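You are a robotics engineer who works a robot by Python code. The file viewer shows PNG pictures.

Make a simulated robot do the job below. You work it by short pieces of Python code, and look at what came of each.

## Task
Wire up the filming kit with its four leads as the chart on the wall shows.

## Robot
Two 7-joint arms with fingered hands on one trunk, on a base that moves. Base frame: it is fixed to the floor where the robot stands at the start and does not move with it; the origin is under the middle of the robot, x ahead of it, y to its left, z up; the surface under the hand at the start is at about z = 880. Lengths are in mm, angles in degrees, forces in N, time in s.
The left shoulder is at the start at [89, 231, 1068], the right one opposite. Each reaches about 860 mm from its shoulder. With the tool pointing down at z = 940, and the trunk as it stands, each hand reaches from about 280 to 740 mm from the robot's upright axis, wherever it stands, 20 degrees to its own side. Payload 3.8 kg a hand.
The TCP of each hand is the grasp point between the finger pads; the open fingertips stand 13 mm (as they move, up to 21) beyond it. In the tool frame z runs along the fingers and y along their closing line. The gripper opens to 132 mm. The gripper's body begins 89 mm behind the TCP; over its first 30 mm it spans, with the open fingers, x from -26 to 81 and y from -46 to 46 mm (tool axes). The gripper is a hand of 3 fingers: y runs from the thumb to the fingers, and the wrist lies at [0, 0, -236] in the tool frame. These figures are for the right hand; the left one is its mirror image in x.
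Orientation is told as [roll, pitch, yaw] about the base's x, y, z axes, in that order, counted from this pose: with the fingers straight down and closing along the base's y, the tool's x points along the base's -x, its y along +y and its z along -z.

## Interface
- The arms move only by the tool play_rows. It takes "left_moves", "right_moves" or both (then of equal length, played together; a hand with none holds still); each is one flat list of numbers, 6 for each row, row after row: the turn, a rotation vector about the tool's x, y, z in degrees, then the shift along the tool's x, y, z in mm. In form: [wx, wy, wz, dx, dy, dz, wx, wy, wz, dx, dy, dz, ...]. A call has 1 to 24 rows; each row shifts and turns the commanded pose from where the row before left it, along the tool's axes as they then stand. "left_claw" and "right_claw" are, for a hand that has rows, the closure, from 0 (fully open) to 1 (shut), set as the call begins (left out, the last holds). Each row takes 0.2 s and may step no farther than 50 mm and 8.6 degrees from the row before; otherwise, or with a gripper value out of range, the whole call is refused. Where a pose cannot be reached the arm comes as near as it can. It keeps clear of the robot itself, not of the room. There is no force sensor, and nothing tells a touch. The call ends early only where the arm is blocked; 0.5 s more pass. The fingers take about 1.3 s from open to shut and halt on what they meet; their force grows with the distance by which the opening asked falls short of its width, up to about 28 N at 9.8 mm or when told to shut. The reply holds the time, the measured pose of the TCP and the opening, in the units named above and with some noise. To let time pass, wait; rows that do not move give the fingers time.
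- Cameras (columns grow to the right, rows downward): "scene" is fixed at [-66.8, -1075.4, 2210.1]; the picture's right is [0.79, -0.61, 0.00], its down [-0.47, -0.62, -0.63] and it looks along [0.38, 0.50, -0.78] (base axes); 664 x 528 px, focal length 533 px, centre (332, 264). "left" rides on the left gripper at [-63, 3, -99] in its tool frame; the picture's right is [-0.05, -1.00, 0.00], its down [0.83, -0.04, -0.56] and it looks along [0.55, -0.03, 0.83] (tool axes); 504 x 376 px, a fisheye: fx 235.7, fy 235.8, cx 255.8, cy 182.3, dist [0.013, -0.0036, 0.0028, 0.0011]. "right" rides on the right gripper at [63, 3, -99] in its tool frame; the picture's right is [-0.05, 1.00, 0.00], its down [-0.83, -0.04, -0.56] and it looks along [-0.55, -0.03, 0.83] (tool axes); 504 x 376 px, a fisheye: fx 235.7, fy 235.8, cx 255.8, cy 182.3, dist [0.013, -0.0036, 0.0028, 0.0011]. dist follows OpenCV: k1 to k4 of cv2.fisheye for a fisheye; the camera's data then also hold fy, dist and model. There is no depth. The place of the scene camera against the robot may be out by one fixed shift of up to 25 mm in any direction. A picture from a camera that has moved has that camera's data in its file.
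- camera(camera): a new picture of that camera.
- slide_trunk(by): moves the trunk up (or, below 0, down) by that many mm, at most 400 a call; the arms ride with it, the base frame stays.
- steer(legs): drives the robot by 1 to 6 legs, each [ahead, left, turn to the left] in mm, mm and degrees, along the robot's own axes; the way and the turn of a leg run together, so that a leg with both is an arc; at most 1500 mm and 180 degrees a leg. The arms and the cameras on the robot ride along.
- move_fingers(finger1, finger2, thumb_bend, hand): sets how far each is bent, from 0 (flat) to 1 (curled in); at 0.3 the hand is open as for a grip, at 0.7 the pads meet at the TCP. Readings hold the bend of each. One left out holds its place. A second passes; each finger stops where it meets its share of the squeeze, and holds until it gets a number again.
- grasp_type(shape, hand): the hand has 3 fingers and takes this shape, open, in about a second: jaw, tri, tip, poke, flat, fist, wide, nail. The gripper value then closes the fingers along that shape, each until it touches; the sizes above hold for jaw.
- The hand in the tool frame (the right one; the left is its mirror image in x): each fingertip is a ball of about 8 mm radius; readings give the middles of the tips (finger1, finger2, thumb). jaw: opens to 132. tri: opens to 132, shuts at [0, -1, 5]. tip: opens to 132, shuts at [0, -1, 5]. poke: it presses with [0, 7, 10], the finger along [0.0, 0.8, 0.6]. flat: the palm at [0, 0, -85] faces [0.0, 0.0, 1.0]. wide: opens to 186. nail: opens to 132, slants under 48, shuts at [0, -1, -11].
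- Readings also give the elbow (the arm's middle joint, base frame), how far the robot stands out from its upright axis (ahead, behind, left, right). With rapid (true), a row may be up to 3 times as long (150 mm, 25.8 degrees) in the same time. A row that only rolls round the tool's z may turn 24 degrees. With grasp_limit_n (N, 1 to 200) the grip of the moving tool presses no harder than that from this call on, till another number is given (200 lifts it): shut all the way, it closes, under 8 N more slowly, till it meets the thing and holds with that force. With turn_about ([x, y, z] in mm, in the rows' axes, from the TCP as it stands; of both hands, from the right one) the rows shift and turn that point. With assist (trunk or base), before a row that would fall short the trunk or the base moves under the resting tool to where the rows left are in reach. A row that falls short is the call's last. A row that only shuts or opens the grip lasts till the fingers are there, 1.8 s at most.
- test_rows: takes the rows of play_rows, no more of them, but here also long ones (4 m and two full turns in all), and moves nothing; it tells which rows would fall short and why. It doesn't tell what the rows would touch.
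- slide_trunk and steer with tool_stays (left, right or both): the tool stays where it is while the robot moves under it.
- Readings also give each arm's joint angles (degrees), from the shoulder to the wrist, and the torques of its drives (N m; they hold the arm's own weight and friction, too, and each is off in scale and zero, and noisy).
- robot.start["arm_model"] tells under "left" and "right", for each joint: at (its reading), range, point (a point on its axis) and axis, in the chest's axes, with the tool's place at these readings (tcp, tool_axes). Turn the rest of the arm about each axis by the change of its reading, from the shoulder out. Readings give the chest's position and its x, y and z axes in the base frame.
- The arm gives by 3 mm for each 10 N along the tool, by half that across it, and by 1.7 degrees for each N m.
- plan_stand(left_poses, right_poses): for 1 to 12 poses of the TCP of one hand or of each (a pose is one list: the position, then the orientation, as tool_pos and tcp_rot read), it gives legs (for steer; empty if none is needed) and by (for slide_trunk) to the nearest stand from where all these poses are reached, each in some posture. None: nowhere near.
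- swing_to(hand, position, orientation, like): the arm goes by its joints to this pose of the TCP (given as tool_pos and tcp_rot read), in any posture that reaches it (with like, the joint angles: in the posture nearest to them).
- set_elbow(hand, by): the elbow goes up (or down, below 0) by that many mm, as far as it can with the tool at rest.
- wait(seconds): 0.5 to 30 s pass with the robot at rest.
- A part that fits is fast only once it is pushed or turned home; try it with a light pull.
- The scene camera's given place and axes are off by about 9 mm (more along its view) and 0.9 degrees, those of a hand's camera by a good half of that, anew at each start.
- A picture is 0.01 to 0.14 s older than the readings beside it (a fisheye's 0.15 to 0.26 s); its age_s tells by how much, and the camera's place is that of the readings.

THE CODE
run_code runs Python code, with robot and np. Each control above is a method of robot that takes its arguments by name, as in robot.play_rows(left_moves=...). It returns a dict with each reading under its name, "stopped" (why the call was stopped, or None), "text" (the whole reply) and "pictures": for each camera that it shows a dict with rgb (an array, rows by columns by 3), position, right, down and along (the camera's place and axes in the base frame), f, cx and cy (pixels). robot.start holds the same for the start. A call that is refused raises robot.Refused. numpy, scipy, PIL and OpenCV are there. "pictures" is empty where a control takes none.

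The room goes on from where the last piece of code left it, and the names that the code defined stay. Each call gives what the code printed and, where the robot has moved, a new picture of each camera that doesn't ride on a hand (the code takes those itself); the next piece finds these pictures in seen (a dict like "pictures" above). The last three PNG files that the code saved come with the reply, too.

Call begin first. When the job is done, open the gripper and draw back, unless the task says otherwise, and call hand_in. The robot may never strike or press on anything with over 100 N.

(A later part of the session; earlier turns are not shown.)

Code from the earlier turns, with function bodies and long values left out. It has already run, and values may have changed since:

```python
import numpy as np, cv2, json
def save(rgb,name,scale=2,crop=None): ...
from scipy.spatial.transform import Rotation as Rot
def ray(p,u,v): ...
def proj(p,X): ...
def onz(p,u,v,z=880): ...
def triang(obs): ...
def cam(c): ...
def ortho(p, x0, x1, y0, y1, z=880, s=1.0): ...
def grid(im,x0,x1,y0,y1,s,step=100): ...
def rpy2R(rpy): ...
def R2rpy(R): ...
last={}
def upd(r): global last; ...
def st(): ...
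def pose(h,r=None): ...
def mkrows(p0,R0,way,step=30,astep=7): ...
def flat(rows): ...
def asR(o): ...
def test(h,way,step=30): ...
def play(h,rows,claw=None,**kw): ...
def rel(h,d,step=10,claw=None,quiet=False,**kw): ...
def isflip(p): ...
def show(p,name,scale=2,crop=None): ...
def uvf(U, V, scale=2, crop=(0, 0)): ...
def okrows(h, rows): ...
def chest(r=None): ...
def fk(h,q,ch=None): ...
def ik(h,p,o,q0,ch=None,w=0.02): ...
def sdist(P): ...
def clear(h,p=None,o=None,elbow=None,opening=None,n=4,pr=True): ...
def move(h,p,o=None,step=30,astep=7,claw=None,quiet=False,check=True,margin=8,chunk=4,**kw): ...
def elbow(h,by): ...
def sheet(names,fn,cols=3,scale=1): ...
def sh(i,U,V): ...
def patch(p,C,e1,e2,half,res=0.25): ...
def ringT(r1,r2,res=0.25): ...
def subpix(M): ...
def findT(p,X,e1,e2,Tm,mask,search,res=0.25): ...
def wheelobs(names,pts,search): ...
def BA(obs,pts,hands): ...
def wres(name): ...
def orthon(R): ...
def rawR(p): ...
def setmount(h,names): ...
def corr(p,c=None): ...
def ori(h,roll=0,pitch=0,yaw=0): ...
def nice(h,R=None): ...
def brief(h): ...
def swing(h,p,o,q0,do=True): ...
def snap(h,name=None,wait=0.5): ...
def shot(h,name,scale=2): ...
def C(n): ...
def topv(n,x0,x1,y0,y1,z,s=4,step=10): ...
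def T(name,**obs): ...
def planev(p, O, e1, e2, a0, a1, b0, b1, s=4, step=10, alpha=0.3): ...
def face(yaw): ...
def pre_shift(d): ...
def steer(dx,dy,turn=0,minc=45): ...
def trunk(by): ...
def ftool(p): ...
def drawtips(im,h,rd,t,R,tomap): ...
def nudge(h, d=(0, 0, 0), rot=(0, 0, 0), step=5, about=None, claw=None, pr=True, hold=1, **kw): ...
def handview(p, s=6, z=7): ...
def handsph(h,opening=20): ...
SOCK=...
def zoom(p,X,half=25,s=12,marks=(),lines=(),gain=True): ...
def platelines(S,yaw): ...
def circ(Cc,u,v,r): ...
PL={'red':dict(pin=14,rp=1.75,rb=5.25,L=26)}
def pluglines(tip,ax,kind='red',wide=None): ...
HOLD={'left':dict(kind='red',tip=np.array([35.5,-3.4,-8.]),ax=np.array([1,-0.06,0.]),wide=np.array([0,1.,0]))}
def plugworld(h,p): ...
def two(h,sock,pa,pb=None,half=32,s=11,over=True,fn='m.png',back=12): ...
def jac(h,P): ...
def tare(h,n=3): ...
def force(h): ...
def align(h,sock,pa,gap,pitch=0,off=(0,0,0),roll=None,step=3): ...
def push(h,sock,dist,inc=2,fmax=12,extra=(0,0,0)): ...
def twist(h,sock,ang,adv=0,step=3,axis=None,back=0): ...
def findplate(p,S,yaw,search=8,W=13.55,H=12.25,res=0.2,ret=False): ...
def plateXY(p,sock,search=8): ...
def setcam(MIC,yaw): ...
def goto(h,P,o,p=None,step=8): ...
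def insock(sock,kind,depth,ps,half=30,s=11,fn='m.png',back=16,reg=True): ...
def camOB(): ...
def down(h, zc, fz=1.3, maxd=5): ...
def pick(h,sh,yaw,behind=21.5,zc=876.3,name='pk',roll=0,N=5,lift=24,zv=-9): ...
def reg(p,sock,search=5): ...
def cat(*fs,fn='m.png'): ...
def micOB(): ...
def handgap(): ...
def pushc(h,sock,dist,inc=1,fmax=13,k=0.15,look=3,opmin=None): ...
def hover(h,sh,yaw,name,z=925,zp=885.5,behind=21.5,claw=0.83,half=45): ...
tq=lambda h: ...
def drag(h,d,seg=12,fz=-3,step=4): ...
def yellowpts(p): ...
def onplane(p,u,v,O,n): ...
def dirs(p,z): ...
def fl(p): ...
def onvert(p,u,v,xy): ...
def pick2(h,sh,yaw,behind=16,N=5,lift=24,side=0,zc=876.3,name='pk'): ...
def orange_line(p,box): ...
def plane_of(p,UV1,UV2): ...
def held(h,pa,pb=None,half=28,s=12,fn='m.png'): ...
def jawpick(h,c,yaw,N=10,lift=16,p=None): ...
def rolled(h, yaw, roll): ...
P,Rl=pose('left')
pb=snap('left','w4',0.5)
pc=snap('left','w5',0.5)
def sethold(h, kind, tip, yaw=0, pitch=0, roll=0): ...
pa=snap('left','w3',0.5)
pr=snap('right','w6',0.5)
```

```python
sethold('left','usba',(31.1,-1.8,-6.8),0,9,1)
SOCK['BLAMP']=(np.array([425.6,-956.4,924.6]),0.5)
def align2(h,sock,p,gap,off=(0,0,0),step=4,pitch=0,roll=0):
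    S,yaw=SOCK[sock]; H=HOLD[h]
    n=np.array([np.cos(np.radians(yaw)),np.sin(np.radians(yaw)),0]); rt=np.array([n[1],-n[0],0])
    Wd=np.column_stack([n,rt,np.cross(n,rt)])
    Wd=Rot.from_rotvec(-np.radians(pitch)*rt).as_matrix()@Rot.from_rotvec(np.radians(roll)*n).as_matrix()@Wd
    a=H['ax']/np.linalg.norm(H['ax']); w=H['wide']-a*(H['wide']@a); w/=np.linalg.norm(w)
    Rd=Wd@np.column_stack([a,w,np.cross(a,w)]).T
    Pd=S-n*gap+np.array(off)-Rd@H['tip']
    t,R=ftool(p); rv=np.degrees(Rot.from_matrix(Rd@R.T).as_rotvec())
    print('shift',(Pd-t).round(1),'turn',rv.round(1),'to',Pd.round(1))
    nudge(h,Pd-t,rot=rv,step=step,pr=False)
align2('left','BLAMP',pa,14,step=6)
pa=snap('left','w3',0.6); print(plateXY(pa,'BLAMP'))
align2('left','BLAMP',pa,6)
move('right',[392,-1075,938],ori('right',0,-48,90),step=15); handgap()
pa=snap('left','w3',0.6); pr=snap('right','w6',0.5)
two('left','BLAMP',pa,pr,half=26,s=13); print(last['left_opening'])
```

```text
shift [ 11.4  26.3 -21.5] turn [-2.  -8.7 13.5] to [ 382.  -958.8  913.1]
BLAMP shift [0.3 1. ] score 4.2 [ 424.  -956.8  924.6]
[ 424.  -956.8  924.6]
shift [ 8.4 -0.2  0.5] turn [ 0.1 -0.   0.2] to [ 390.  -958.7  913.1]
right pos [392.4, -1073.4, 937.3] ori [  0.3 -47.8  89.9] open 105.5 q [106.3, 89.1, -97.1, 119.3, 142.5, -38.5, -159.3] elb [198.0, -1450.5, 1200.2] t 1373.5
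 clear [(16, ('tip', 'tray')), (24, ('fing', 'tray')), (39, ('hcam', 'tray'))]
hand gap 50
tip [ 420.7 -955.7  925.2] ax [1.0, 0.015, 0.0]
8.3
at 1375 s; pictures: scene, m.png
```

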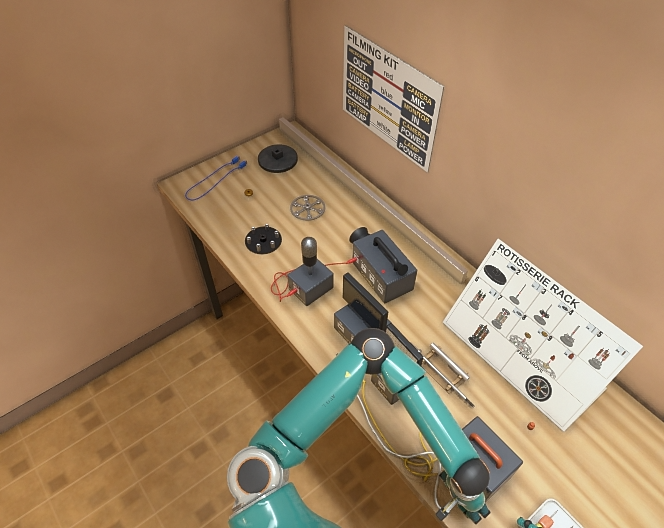

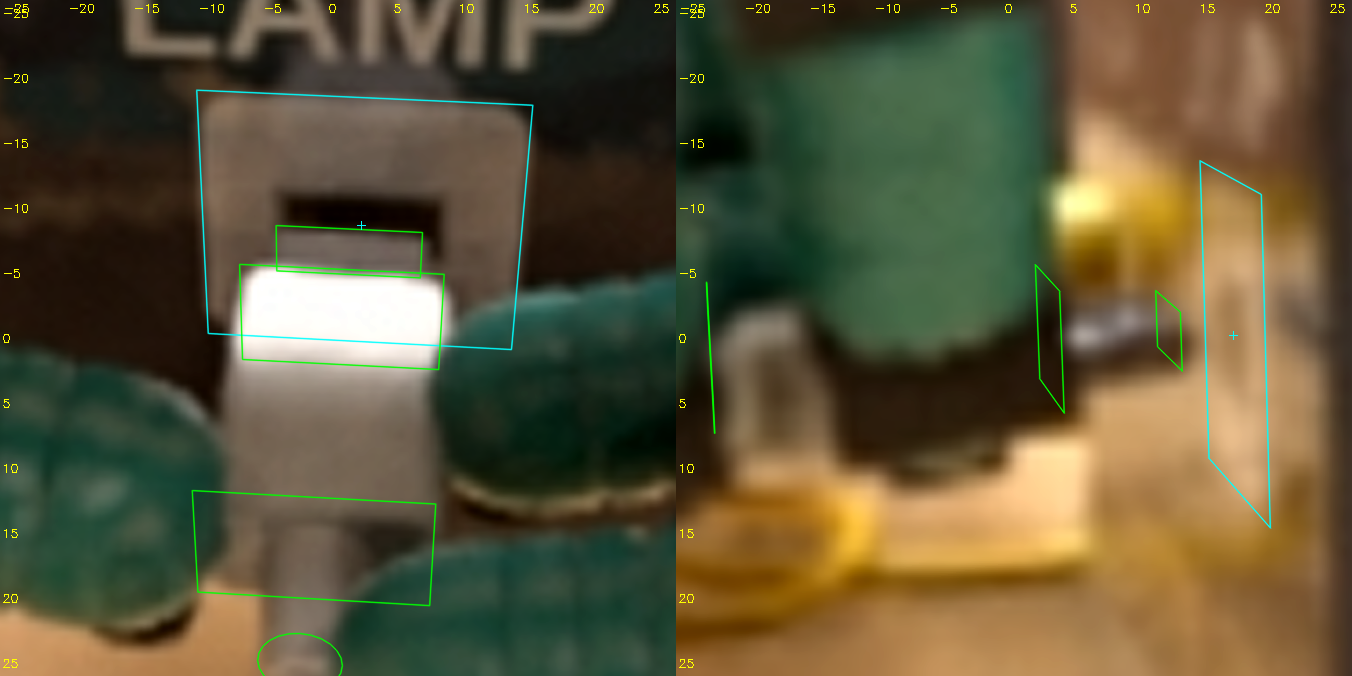

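```python
t,R=ftool(pa); tipw=t+R@HOLD['left']['tip']
sethold('left','usba',(31.1,-1.6,-6.5),0,6,1)
P0,R0=pose('left')
def turn_tip(h,rot,d=(0,0,0),step=3):
    P0,R0=pose(h); r=R0@HOLD[h]['tip']; Q=Rot.from_rotvec(np.radians(rot)).as_matrix()
    nudge(h,r-Q@r+np.array(d),rot=rot,step=step,pr=False)
turn_tip('left',(0,3,0),(0,-0.2,-0.6))
move('right',[400,-1120,1060],ori('right',0,-15,60),step=25)
nudge('right',claw=1.0,grasp_limit_n=200,pr=False)
move('right',[520,-1040,1050],ori('right',0,0,8)); handgap()
move('right',[518,-968,1035],ori('right',0,0,8),step=15,margin=3); handgap()
move('right',[518,-966,995],ori('right',0,0,8),step=10,margin=1); handgap()
def pressdown(h,F0=16,n=16):
    tare(h)
    for i in range(n):
        nudge(h,(0,0,-2),pr=False,hold=1); F=force(h)
        if abs(F[2])>F0: break
    print('press',last[h+'_tool_pos'],F.round(1))
pressdown('right'); handgap()
pa=snap('left','w3',0.5)
two('left','BLAMP',pa,half=26,s=13); print(last['left_opening'])
```

```text
right pos [398.2, -1118.4, 1059.8] ori [ -0.2 -14.9  59.9] open 105.5 q [135.2, 84.6, -97.4, 119.8, 116.3, -71.4, -90.3] elb [194.1, -1414.3, 1297.3] t 1378.2
 clear [(124, ('tip', 'battery')), (134, ('tip', 'tray')), (138, ('fing', 'battery'))]
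right pos [521.0, -1042.1, 1050.6] ori [0.3 0.1 8.2] open 0.0 q [135.8, 48.4, -106.3, 76.1, 124.1, -82.3, -50.3] elb [305.5, -1245.0, 1310.0] t 1385.8
 clear [(55, ('fing', 'bathandle')), (60, ('tip', 'bathandle')), (75, ('fing', 'battery'))]
hand gap 69
right pos [518.7, -967.2, 1035.3] ori [-0.3 -0.1  7.7] open 0.0 q [135.3, 37.0, -106.1, 69.9, 125.9, -80.5, -45.4] elb [317.1, -1183.9, 1304.5] t 1387.6
 clear [(19, ('tip', 'bathandle')), (22, ('fing', 'bathandle')), (51, ('tip', 'battery'))]
hand gap 26
right pos [518.2, -967.8, 994.9] ori [0.2 0.2 7.7] open 0.0 q [131.7, 36.9, -106.2, 72.3, 123.4, -76.6, -43.9] elb [326.7, -1190.6, 1283.7] t 1388.9
 clear [(5, ('fing', 'bathandle')), (8, ('tip', 'bathandle')), (10, ('tip', 'battery'))]
hand gap 34
press [518.0, -965.2, 982.8] [  0.9  -0.2 -17.8]
hand gap 34
tip [ 420.6 -955.6  925.1] ax [1.0, 0.016, 0.003]
8.1
at 1398 s; pictures: scene, m.png
```

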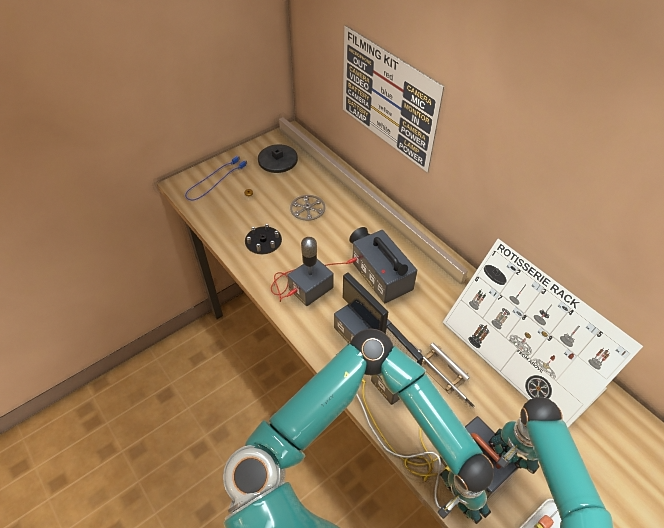

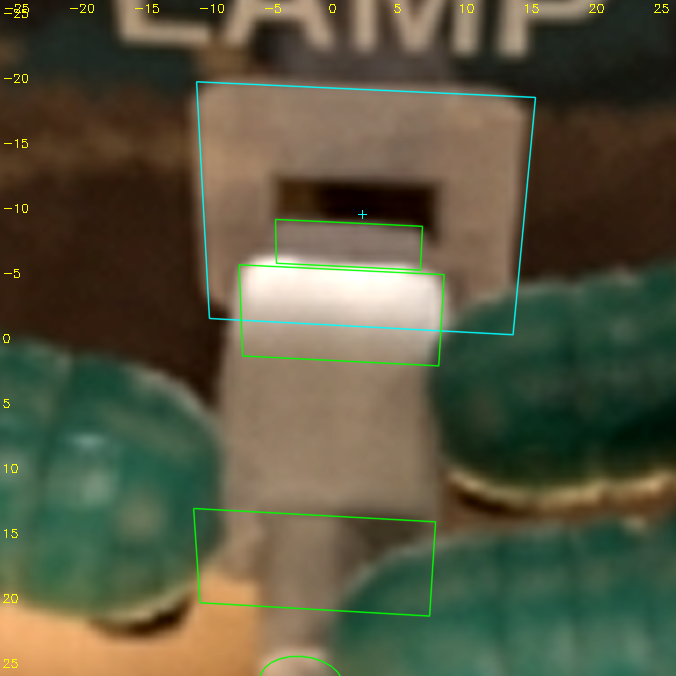

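```python
nudge('left',(2.5,0,0),pr=False)
tare('left')
push('left','BLAMP',9,inc=1.2,fmax=3.5)
pa=snap('left','w3',0.5)
insock('BLAMP','usba',2,[pa],half=26,s=13)
```

```text
s 1.2 moved 1.6 F [ 0.2 -0.4 -0.1] op 8.0
s 2.4 moved 3.1 F [0.8 0.3 1.4] op 8.0
s 3.6 moved 4.3 F [ 2.7 -0.1  0.5] op 8.0
s 4.8 moved 4.8 F [ 3.7 -0.1 -0.3] op 8.0
BLAMP shift [ 1.  -0.1] score 4.0 [ 425.7 -957.4  924.6]
at 1404 s; pictures: scene, m.png
```

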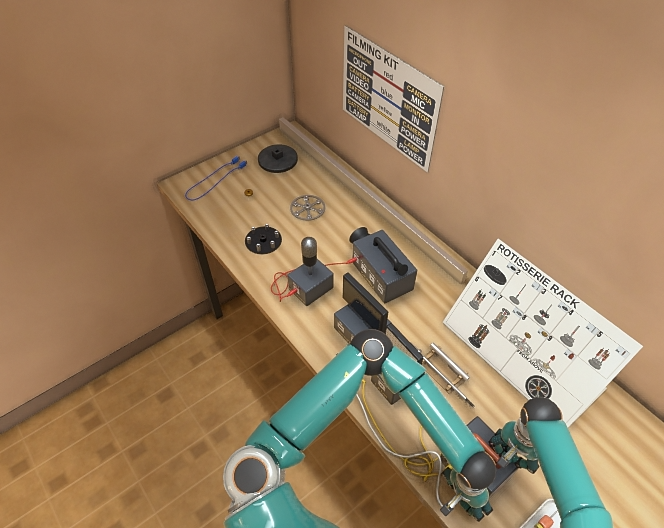

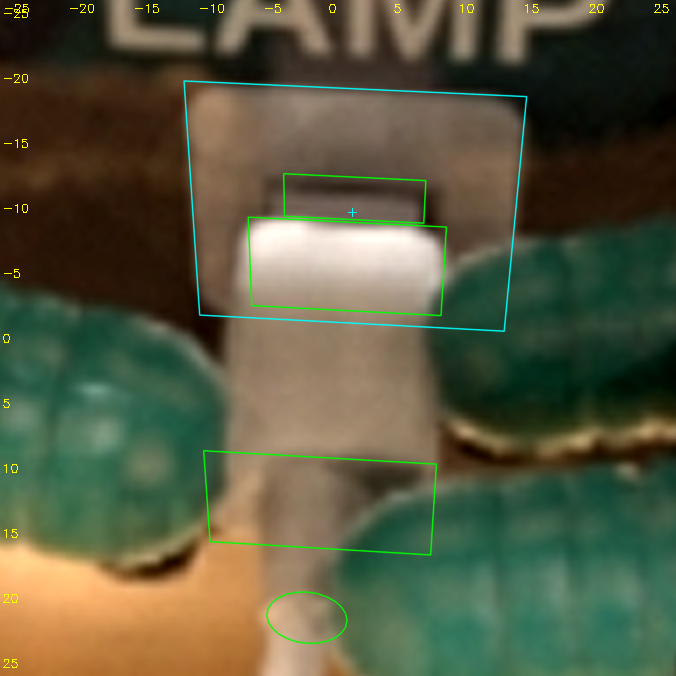

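```python
nudge('left',claw=1.0,grasp_limit_n=18,hold=1)
pushc('left','BLAMP',9,inc=1.5,fmax=9,look=100)
pa=snap('left','w3',0.5)
insock('BLAMP','usba',5,[pa],half=26,s=13); print(last['left_opening'],last['left_fingertips'])
```

```text
left [397.2, -959.4, 915.4] [-1.  -6.2  1. ] op 7.1 tq [16.25, 5.01, 6.43, -3.37, -0.72, 0.07, 0.0] tips [[-12.2, 6.8, -10.5], [13.0, 12.3, -10.8], [-0.1, -14.5, -12.1]]
s 1.5 moved 0.5 F [ 5.3 -0.2 -0.4] op 6.5
s 3.0 moved 0.9 F [ 6.9  0.  -1.1] op 6.4
s 4.5 moved 1.0 F [ 8.4 -0.6 -1.1] op 6.4
s 6.0 moved 2.1 F [ 9.8 -0.5 -0. ] op 6.4
BLAMP shift [0.2 0.6] score 3.5 [ 424.8 -956.7  924.6]
6.4 [[-12.2, 6.8, -10.5], [12.1, 11.5, -9.6], [-0.1, -14.5, -12.1]]
at 1407 s; pictures: scene, m.png
```

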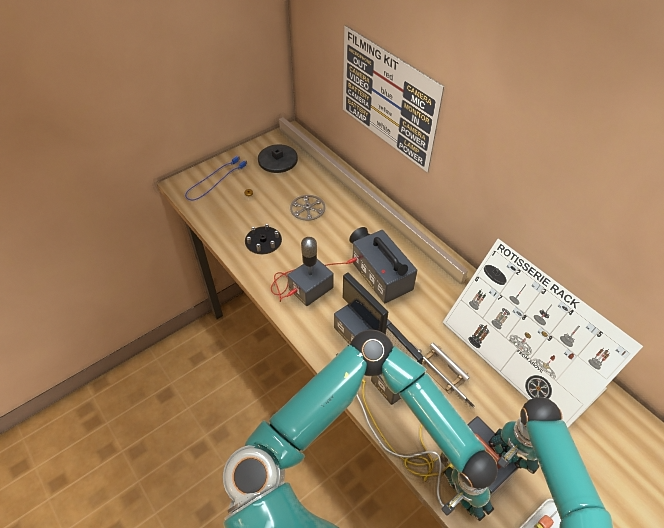

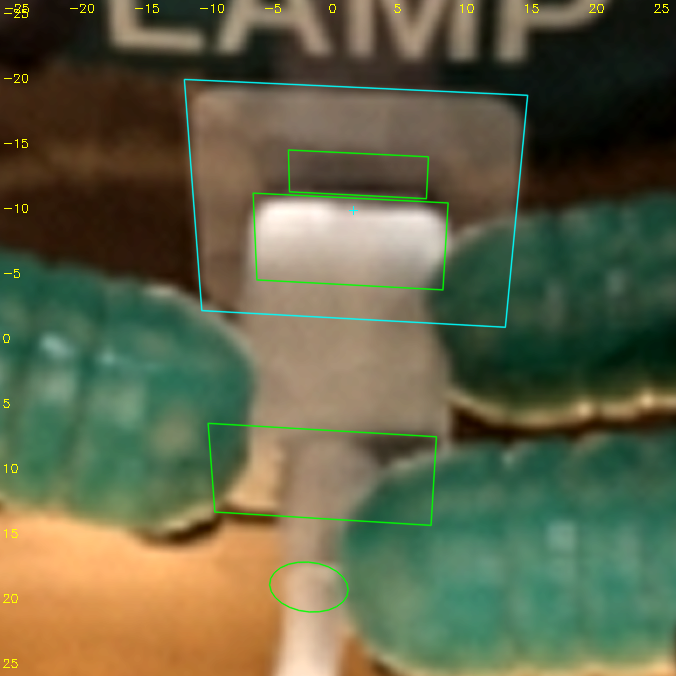

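```python
nudge('left',(0,1.2,0),claw=1.0,grasp_limit_n=24,hold=1,pr=False); print(force('left').round(1))
pushc('left','BLAMP',15,inc=1.5,fmax=19,look=100)
pa=snap('left','w3',0.5)
insock('BLAMP','usba',9.3,[pa],half=26,s=13); print(last['left_opening'],last['left_fingertips'],last['left_tool_pos'],force('right'))
```

```text
[ 9.2  1.5 -0.3]
s 1.5 moved 0.5 F [11.3  1.1  0.3] op 6.2
s 3.0 moved 3.2 F [ 9.3 -0.  -0.6] op 6.2
s 4.5 moved 5.6 F [ 9.4  0.6 -0.3] op 6.2
s 6.0 moved 5.9 F [12.5  0.5 -0.5] op 6.3
s 7.5 moved 6.1 F [15.4  0.3 -0.9] op 6.3
s 9.0 moved 6.9 F [16.6  1.3 -1. ] op 6.3
s 10.5 moved 7.3 F [19.3 -0.7 -0.4] op 6.3
BLAMP shift [ 0.7 -0.2] score 2.9 [ 425.8 -957.1  924.6]
6.3 [[-12.2, 6.8, -10.5], [12.1, 11.5, -9.6], [-0.1, -14.5, -12.1]] [406.1, -959.2, 915.3] [ -3.3  -0.9 -13.8]
at 1412 s; pictures: scene, m.png
```

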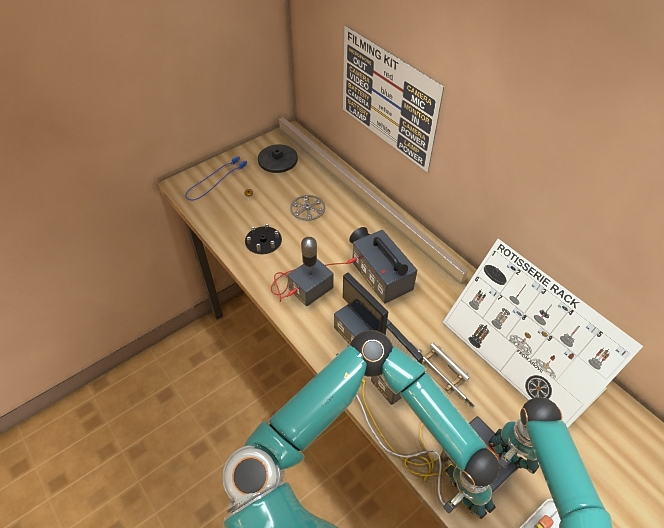

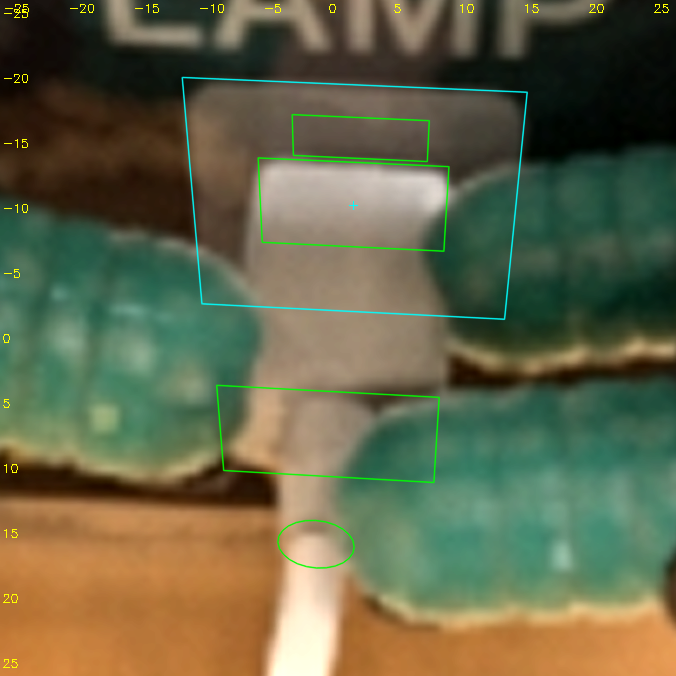

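```python
def easeoff(h,sock,pull=-2.5,n=12):
    yaw=SOCK[sock][1]; nn=np.array([np.cos(np.radians(yaw)),np.sin(np.radians(yaw)),0])
    for i in range(n):
        nudge(h,-1.5*nn,pr=False,hold=1); F=force(h); print(last[h+'_tool_pos'],F.round(1))
        if F@nn<pull: break
    nudge(h,1.3*nn,pr=False)
easeoff('left','BLAMP')
nudge('left',claw=0.8,grasp_limit_n=200,hold=4)
pa=snap('left','yp',0.5)
nudge('left',(-12,0,32),step=10)
nudge('right',(0,0,55),step=12)
move('right',[500,-1040,1055],ori('right',0,0,20))
move('right',[395,-1090,1030],ori('right',0,-25,80),claw=0.2)
move('right',[402,-1072,938],ori('right',0,-48,90),step=20); handgap()
pr=snap('right','yo',0.5)
insock('BLAMP','usba',9.3,[pa,pr],reg=False)
```

```text
[405.9, -959.2, 915.1] [15.8 -0.1 -0.7]
[405.8, -959.2, 915.3] [14.4 -1.   0.6]
[405.7, -959.1, 915.4] [11.3  1.2  1.2]
[405.5, -959.1, 915.5] [8.4 1.6 1.9]
[404.6, -959.3, 916.1] [5.6 1.7 1.7]
[404.4, -959.4, 915.9] [3.  1.5 0.5]
[404.2, -959.3, 916.1] [-0.1  2.   1.9]
[403.4, -957.9, 915.9] [-3.   2.2  0.6]
left [403.2, -957.9, 915.5] [-1.  -6.2  1. ] op 25.3 tq [15.05, 4.25, 6.07, -1.74, -0.04, 0.12, 0.0] tips [[-12.5, 22.2, -11.6], [12.0, 21.1, -11.2], [-0.2, -21.7, -11.7]]
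left [390.4, -957.5, 948.1] [-1.  -6.2  1. ] op 25.3 tq [14.68, 4.55, 6.12, -2.06, 0.0, 0.06, 0.03] tips [[-12.5, 22.2, -11.6], [12.0, 21.1, -11.2], [-0.2, -21.7, -11.7]]
right [518.6, -966.9, 1027.3] [0.1 0.  7.9] op 0.0 tq [16.81, 4.93, 5.19, -2.43, -0.03, 0.07, 0.09] tips [[12.3, 1.7, -11.8], [-11.9, 1.3, -11.9], [-0.7, -3.7, -13.7]]
right pos [500.2, -1040.1, 1054.1] ori [-0.   0.1 20.2] open 0.0 q [133.5, 50.4, -102.1, 81.5, 121.1, -83.1, -57.6] elb [298.9, -1260.3, 1313.6] t 1423.5
 clear [(52, ('fing', 'bathandle')), (56, ('tip', 'bathandle')), (77, ('fing', 'battery'))]
right pos [394.3, -1090.1, 1031.7] ori [ -0.1 -25.1  80.1] open 103.9 q [124.1, 86.5, -91.2, 121.2, 120.1, -61.4, -114.1] elb [198.6, -1426.7, 1262.3] t 1426.0
 clear [(106, ('tip', 'battery')), (106, ('tip', 'tray')), (120, ('fing', 'battery'))]
right pos [401.9, -1070.6, 938.4] ori [  0.  -48.1  89.6] open 103.9 q [95.4, 86.4, -85.9, 116.5, 137.9, -40.3, -155.7] elb [200.1, -1445.3, 1187.5] t 1428.1
 clear [(16, ('tip', 'tray')), (25, ('fing', 'tray')), (39, ('hcam', 'tray'))]
hand gap 56
at 1429 s; pictures: scene, m.png
```

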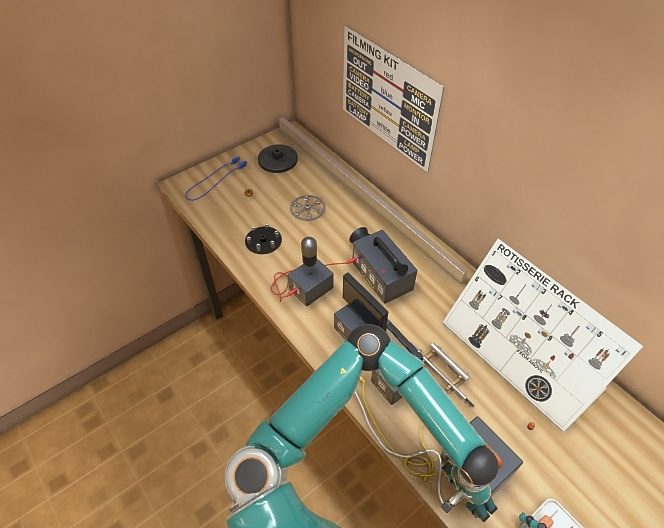

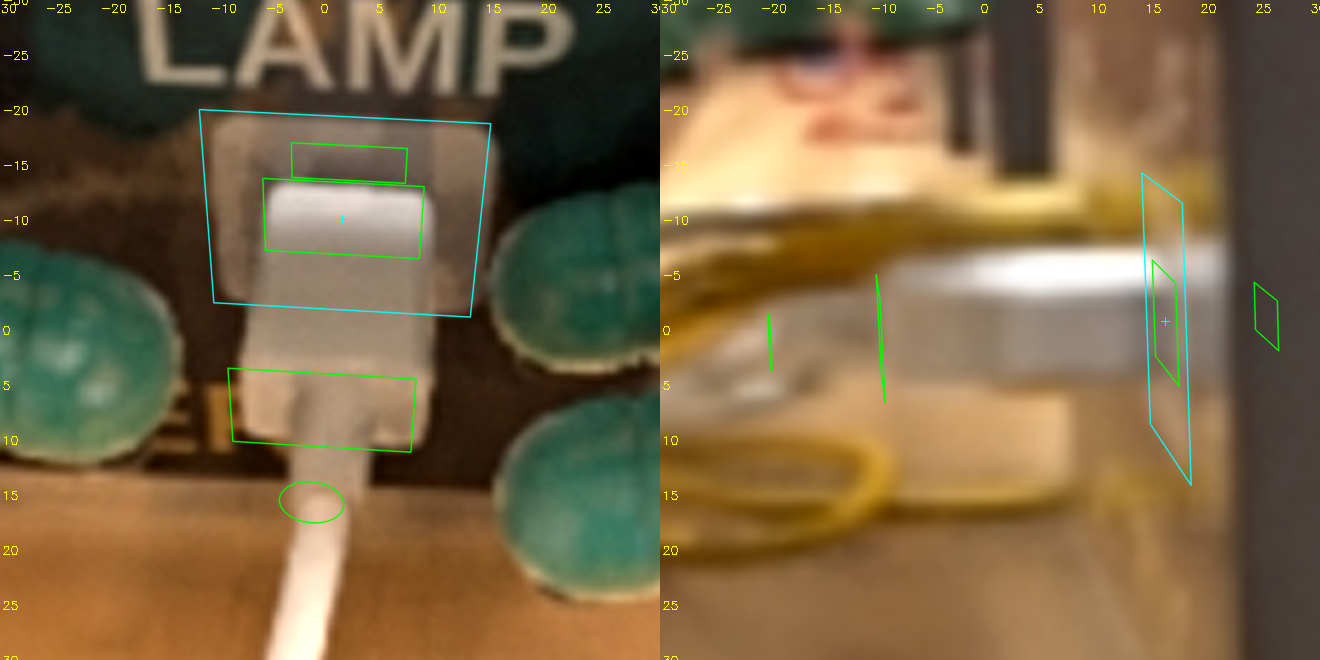

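```python
move('right',[330,-1130,1060],ori('right',0,-10,60))
move('left',[330,-900,1060],ori('left',0,0,0))
move('left',[280,-620,1130],ori('left',0,0,-20))
move('right',[290,-1060,1060],ori('right',0,0,60),claw=0.8)
steer(0,400)
move('right',[365,-520,1000],ori('right',0,0,92))
pr=snap('right','b1',0.5); show(pr,'a')
save(topv(pr,310,480,-620,-420,887,s=5,step=10),'m.png',1); print(pr['position'])
```

```text
right pos [329.6, -1131.1, 1061.1] ori [-0.2 -9.9 60.1] open 103.9 q [129.9, 89.8, -85.0, 131.3, 117.0, -79.7, -81.4] elb [174.2, -1434.3, 1284.1] t 1430.9
 clear [(137, ('tip', 'tray')), (152, ('fing', 'tray')), (178, ('tip', 'battery'))]
left pos [329.5, -899.9, 1061.0] ori [ 0.  -0.2 -0.1] open 25.3 q [131.9, 53.0, -81.8, 114.5, 118.0, -85.0, -2.1] elb [293.5, -601.4, 1306.4] t 1433.2
 clear [(110, ('tip', 'battery')), (114, ('fing', 'battery')), (127, ('tip', 'bathandle'))]
left pos [280.4, -620.2, 1129.5] ori [  0.   0. -20.] open 25.3 q [126.8, 104.6, -70.9, 124.7, 125.5, -106.8, -56.4] elb [96.6, -409.9, 1262.9] t 1435.6
 clear [(164, ('fing', 'lamppanel')), (166, ('tip', 'lamppanel')), (196, ('hbox', 'lamppanel'))]
right pos [290.6, -1059.2, 1058.8] ori [-0.3 -0.1 60. ] open 50.0 q [137.4, 70.4, -87.1, 130.0, 121.7, -82.1, -64.6] elb [244.3, -1353.2, 1321.4] t 1436.7
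 clear [(140, ('tip', 'tray')), (142, ('tip', 'battery')), (146, ('fing', 'battery'))]
shift clearance [(163, ('fing', 'mic')), (112, ('fing', 'lamppanel'))]
base [-38.5, -537.9, 0.6]
left pos [276.2, -220.2, 1130.8] ori [  0.1   0.  -19.6] open 25.3 q [126.9, 104.4, -70.9, 124.7, 125.5, -107.0, -56.1] elb [89.3, -5.9, 1262.3] t 1440.9
right pos [288.2, -657.7, 1057.8] ori [-0.2 -0.2 60.3] open 26.7 q [137.4, 70.5, -87.0, 130.1, 121.8, -82.1, -64.7] elb [243.1, -951.5, 1321.1] t 1440.9
right pos [364.9, -519.6, 1002.8] ori [ 0.  -0.1 91.9] open 26.7 q [129.6, 41.8, -87.1, 104.2, 112.4, -80.0, -94.5] elb [324.3, -815.1, 1277.2] t 1442.6
 clear [(61, ('fing', 'lamppanel')), (67, ('fing', 'screen')), (70, ('body', 'lamppanel'))]
[ 363.4 -574.5 1096.6]
at 1443 s; pictures: scene, a.png, m.png
```

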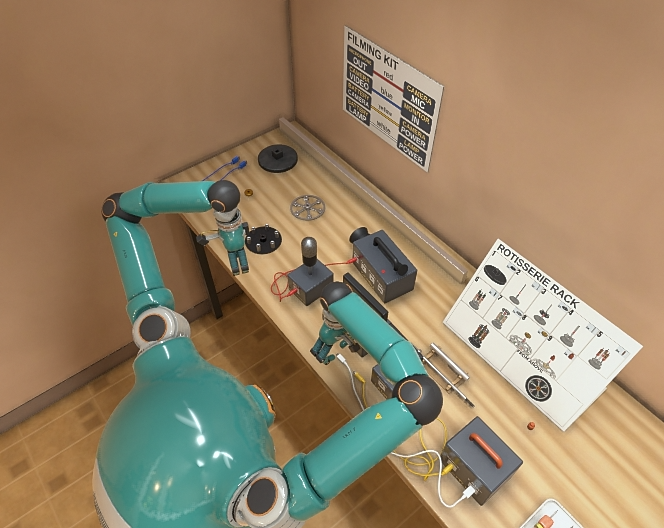

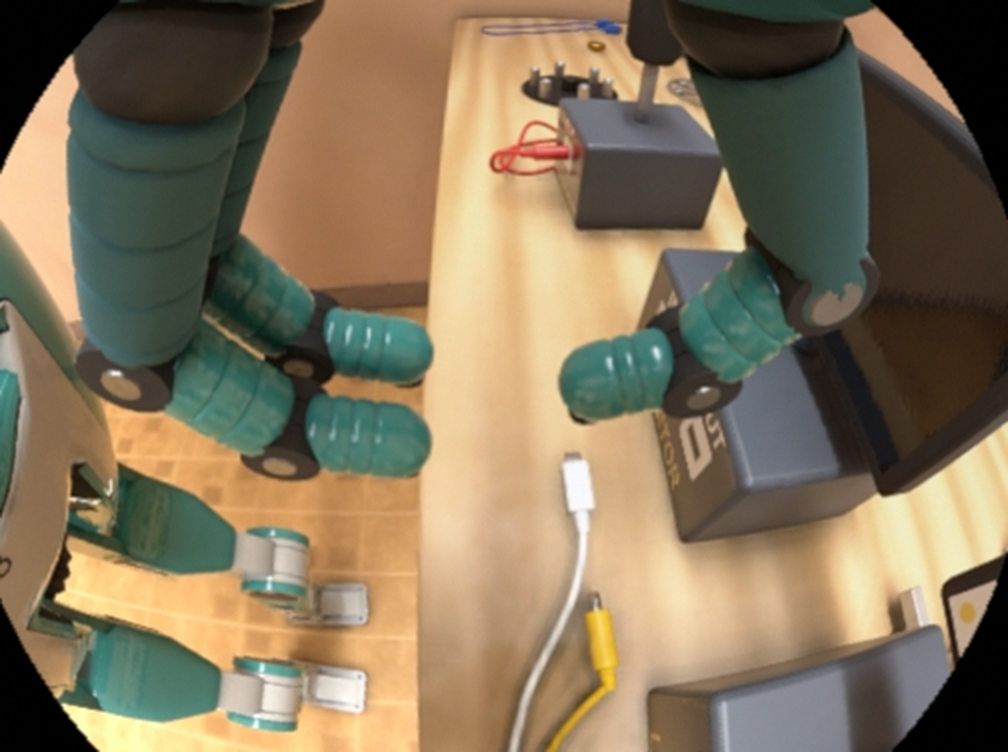

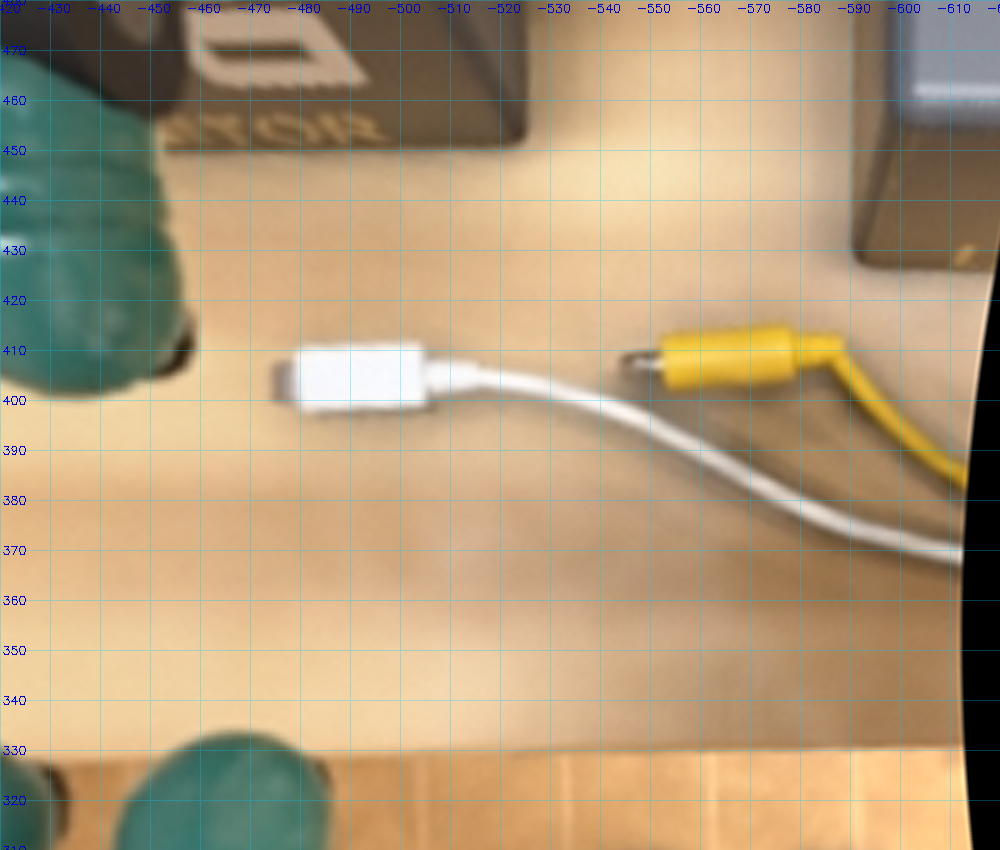

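```python
nudge('right',claw=0.68,hold=3,pr=False)
o=ori('right',0,0,40)
move('right',[390,-500,985],o,step=15,astep=6)
move('right',[402,-494,915],o,step=12,margin=3)
pr=snap('right','b1',0.5)
save(np.hstack([topv(pr,350,470,-560,-450,888,s=6,step=10)]),'m.png',1); print(pr['position'],last['right_opening'],last['right_fingertips'])
print(clear('right',np.array([404,-493,877.]),o,opening=44,n=4,pr=False))
```

```text
right pos [389.8, -501.1, 982.4] ori [ 0.   0.2 40.3] open 39.9 q [130.3, 36.5, -93.9, 96.3, 114.1, -75.3, -48.2] elb [326.2, -782.8, 1281.6] t 1448.0
 clear [(34, ('fing', 'lamppanel')), (52, ('fing', 'monbase')), (53, ('tip', 'monbase'))]
right pos [401.1, -494.8, 915.4] ori [ 0.1  0.2 39.8] open 39.9 q [125.7, 32.4, -98.7, 94.2, 109.4, -69.0, -47.5] elb [338.7, -767.9, 1250.9] t 1449.6
 clear [(13, ('fing', 'monbase')), (18, ('tip', 'monbase')), (43, ('fing', 'lampbase'))]
[ 357.1 -527.2 1010.2] 39.9 [[11.8, 29.3, -10.9], [-12.0, 29.1, -11.6], [0.0, -29.2, -12.0]]
[(9, ('fing', 'monbase')), (14, ('tip', 'monbase')), (27, ('body', 'monbase')), (36, ('hbox', 'monbase'))]
at 1450 s; pictures: scene, m.png
```

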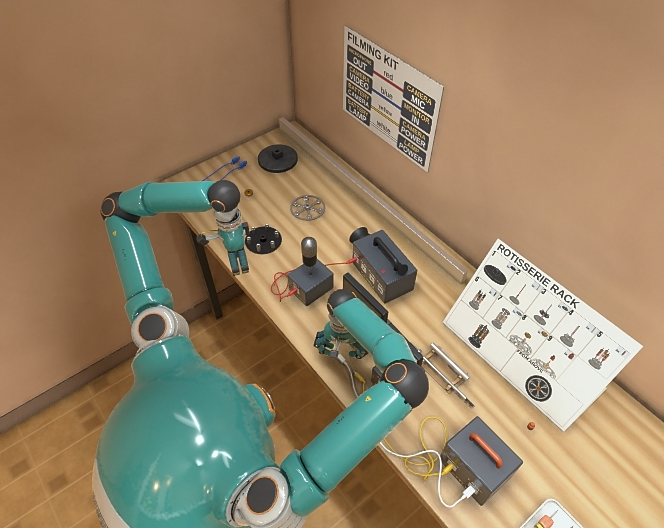

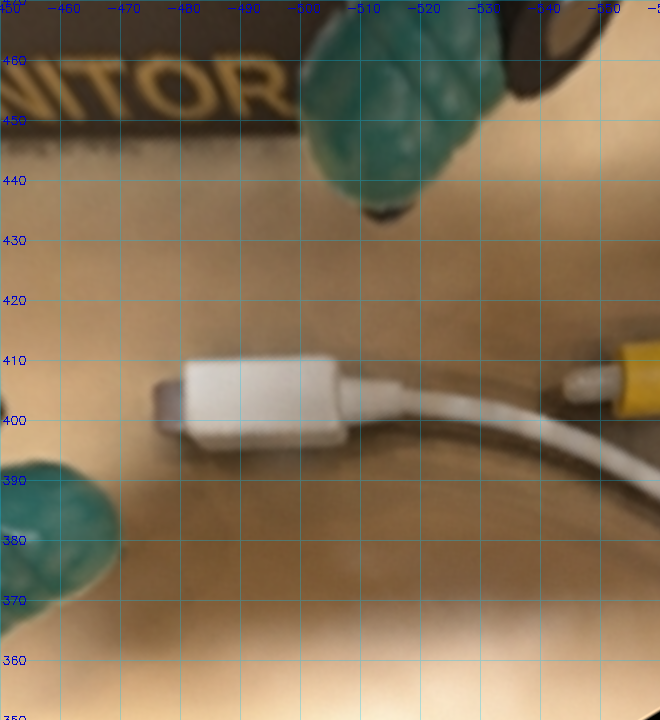

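```python
goto('right',[403.5,-497,898],o,p=pr); tare('right')
goto('right',[403.5,-497,880],o,step=5); down('right',876.3)
pa=snap('right','b2',0.5)
nudge('right',claw=1.0,grasp_limit_n=4,hold=7)
pb=snap('right','b3',0.5)
save(np.hstack([handview(p,6,-11) for p in (pa,pb)]),'m.png',1)
```

```text
touch [404.1, -497.5, 878.5] [-0.2  0.2 -2.7]
right [403.3, -497.6, 877.5] [ 0.   0.1 40.3] op 17.3 tq [14.18, 5.19, 4.87, -0.38, -0.01, 0.03, 0.11] tips [[12.3, 7.2, -10.9], [-12.0, 19.9, -11.4], [0.8, -22.4, -11.4]]
at 1461 s; pictures: scene, m.png
```

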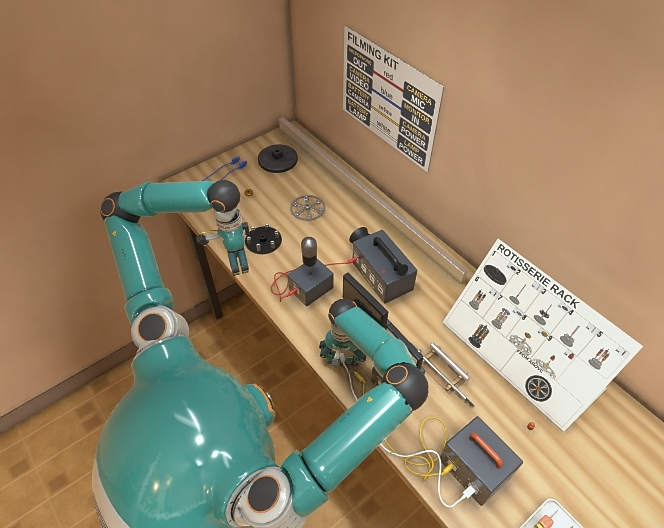

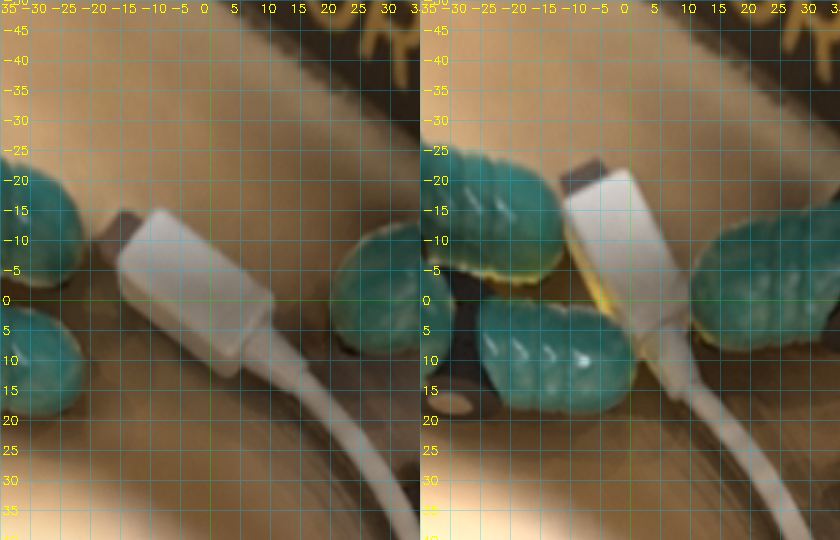

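```python
nudge('right',(-18,2,1.5),step=4,pr=False)
nudge('right',(-4,0,0),rot=(0,0,-45),step=4)
pa=snap('right','b2',0.5)
nudge('right',claw=0.78,grasp_limit_n=200,hold=4)
pb=snap('right','b3',0.7)
save(np.hstack([handview(p,6,-11) for p in (pa,pb)]),'m.png',1); show(pb,'a')
```

```text
right [381.5, -495.3, 878.6] [-0.   0.1 -4.6] op 10.4 tq [15.24, 4.72, 5.0, -1.48, -0.02, 0.05, 0.12] tips [[11.8, 6.0, -11.0], [-12.4, 15.6, -10.2], [0.1, -17.2, -11.9]]
right [381.7, -495.2, 878.4] [-0.   0.1 -4.6] op 28.7 tq [14.93, 5.08, 5.3, -1.37, -0.02, -0.01, 0.1] tips [[11.9, 22.2, -10.8], [-12.2, 22.3, -11.1], [-0.1, -24.3, -11.9]]
at 1470 s; pictures: scene, m.png, a.png
```

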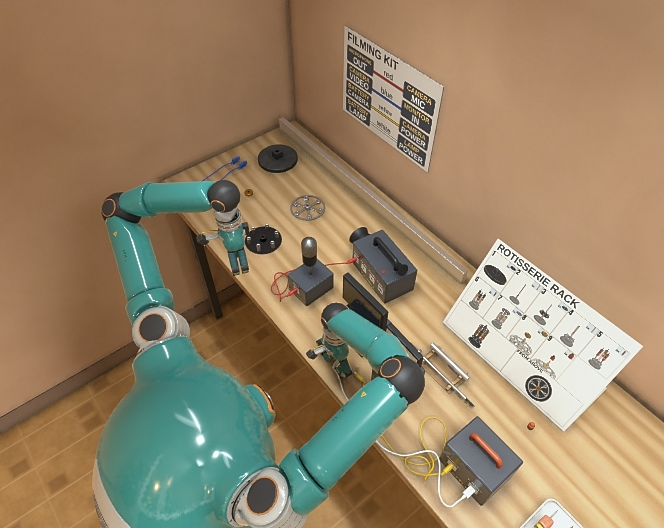

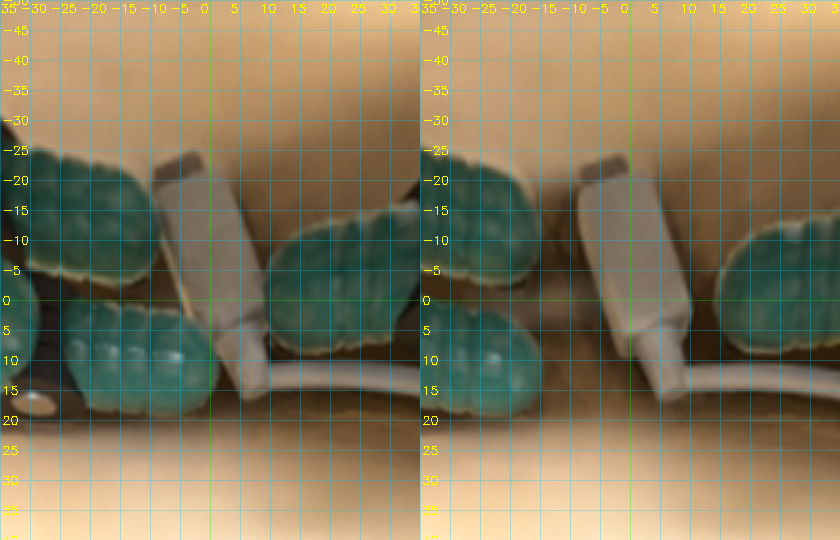

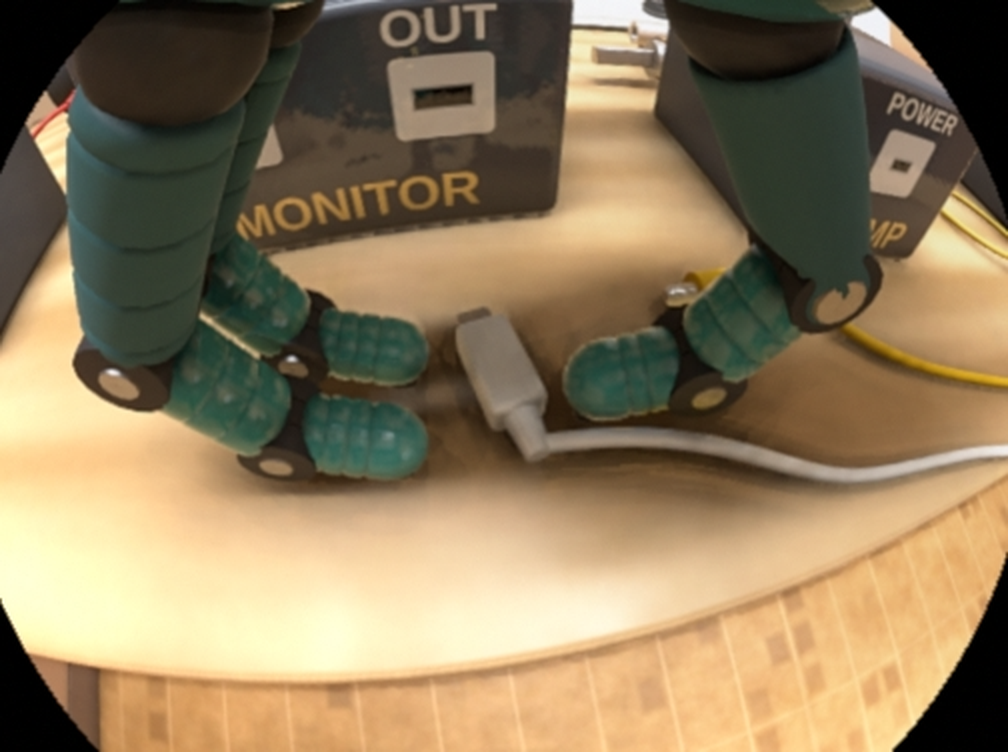

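```python
save(topv(pb,350,420,-535,-460,888,s=10,step=10),'m.png',1)
```

```text
at 1470 s; pictures: m.png
```

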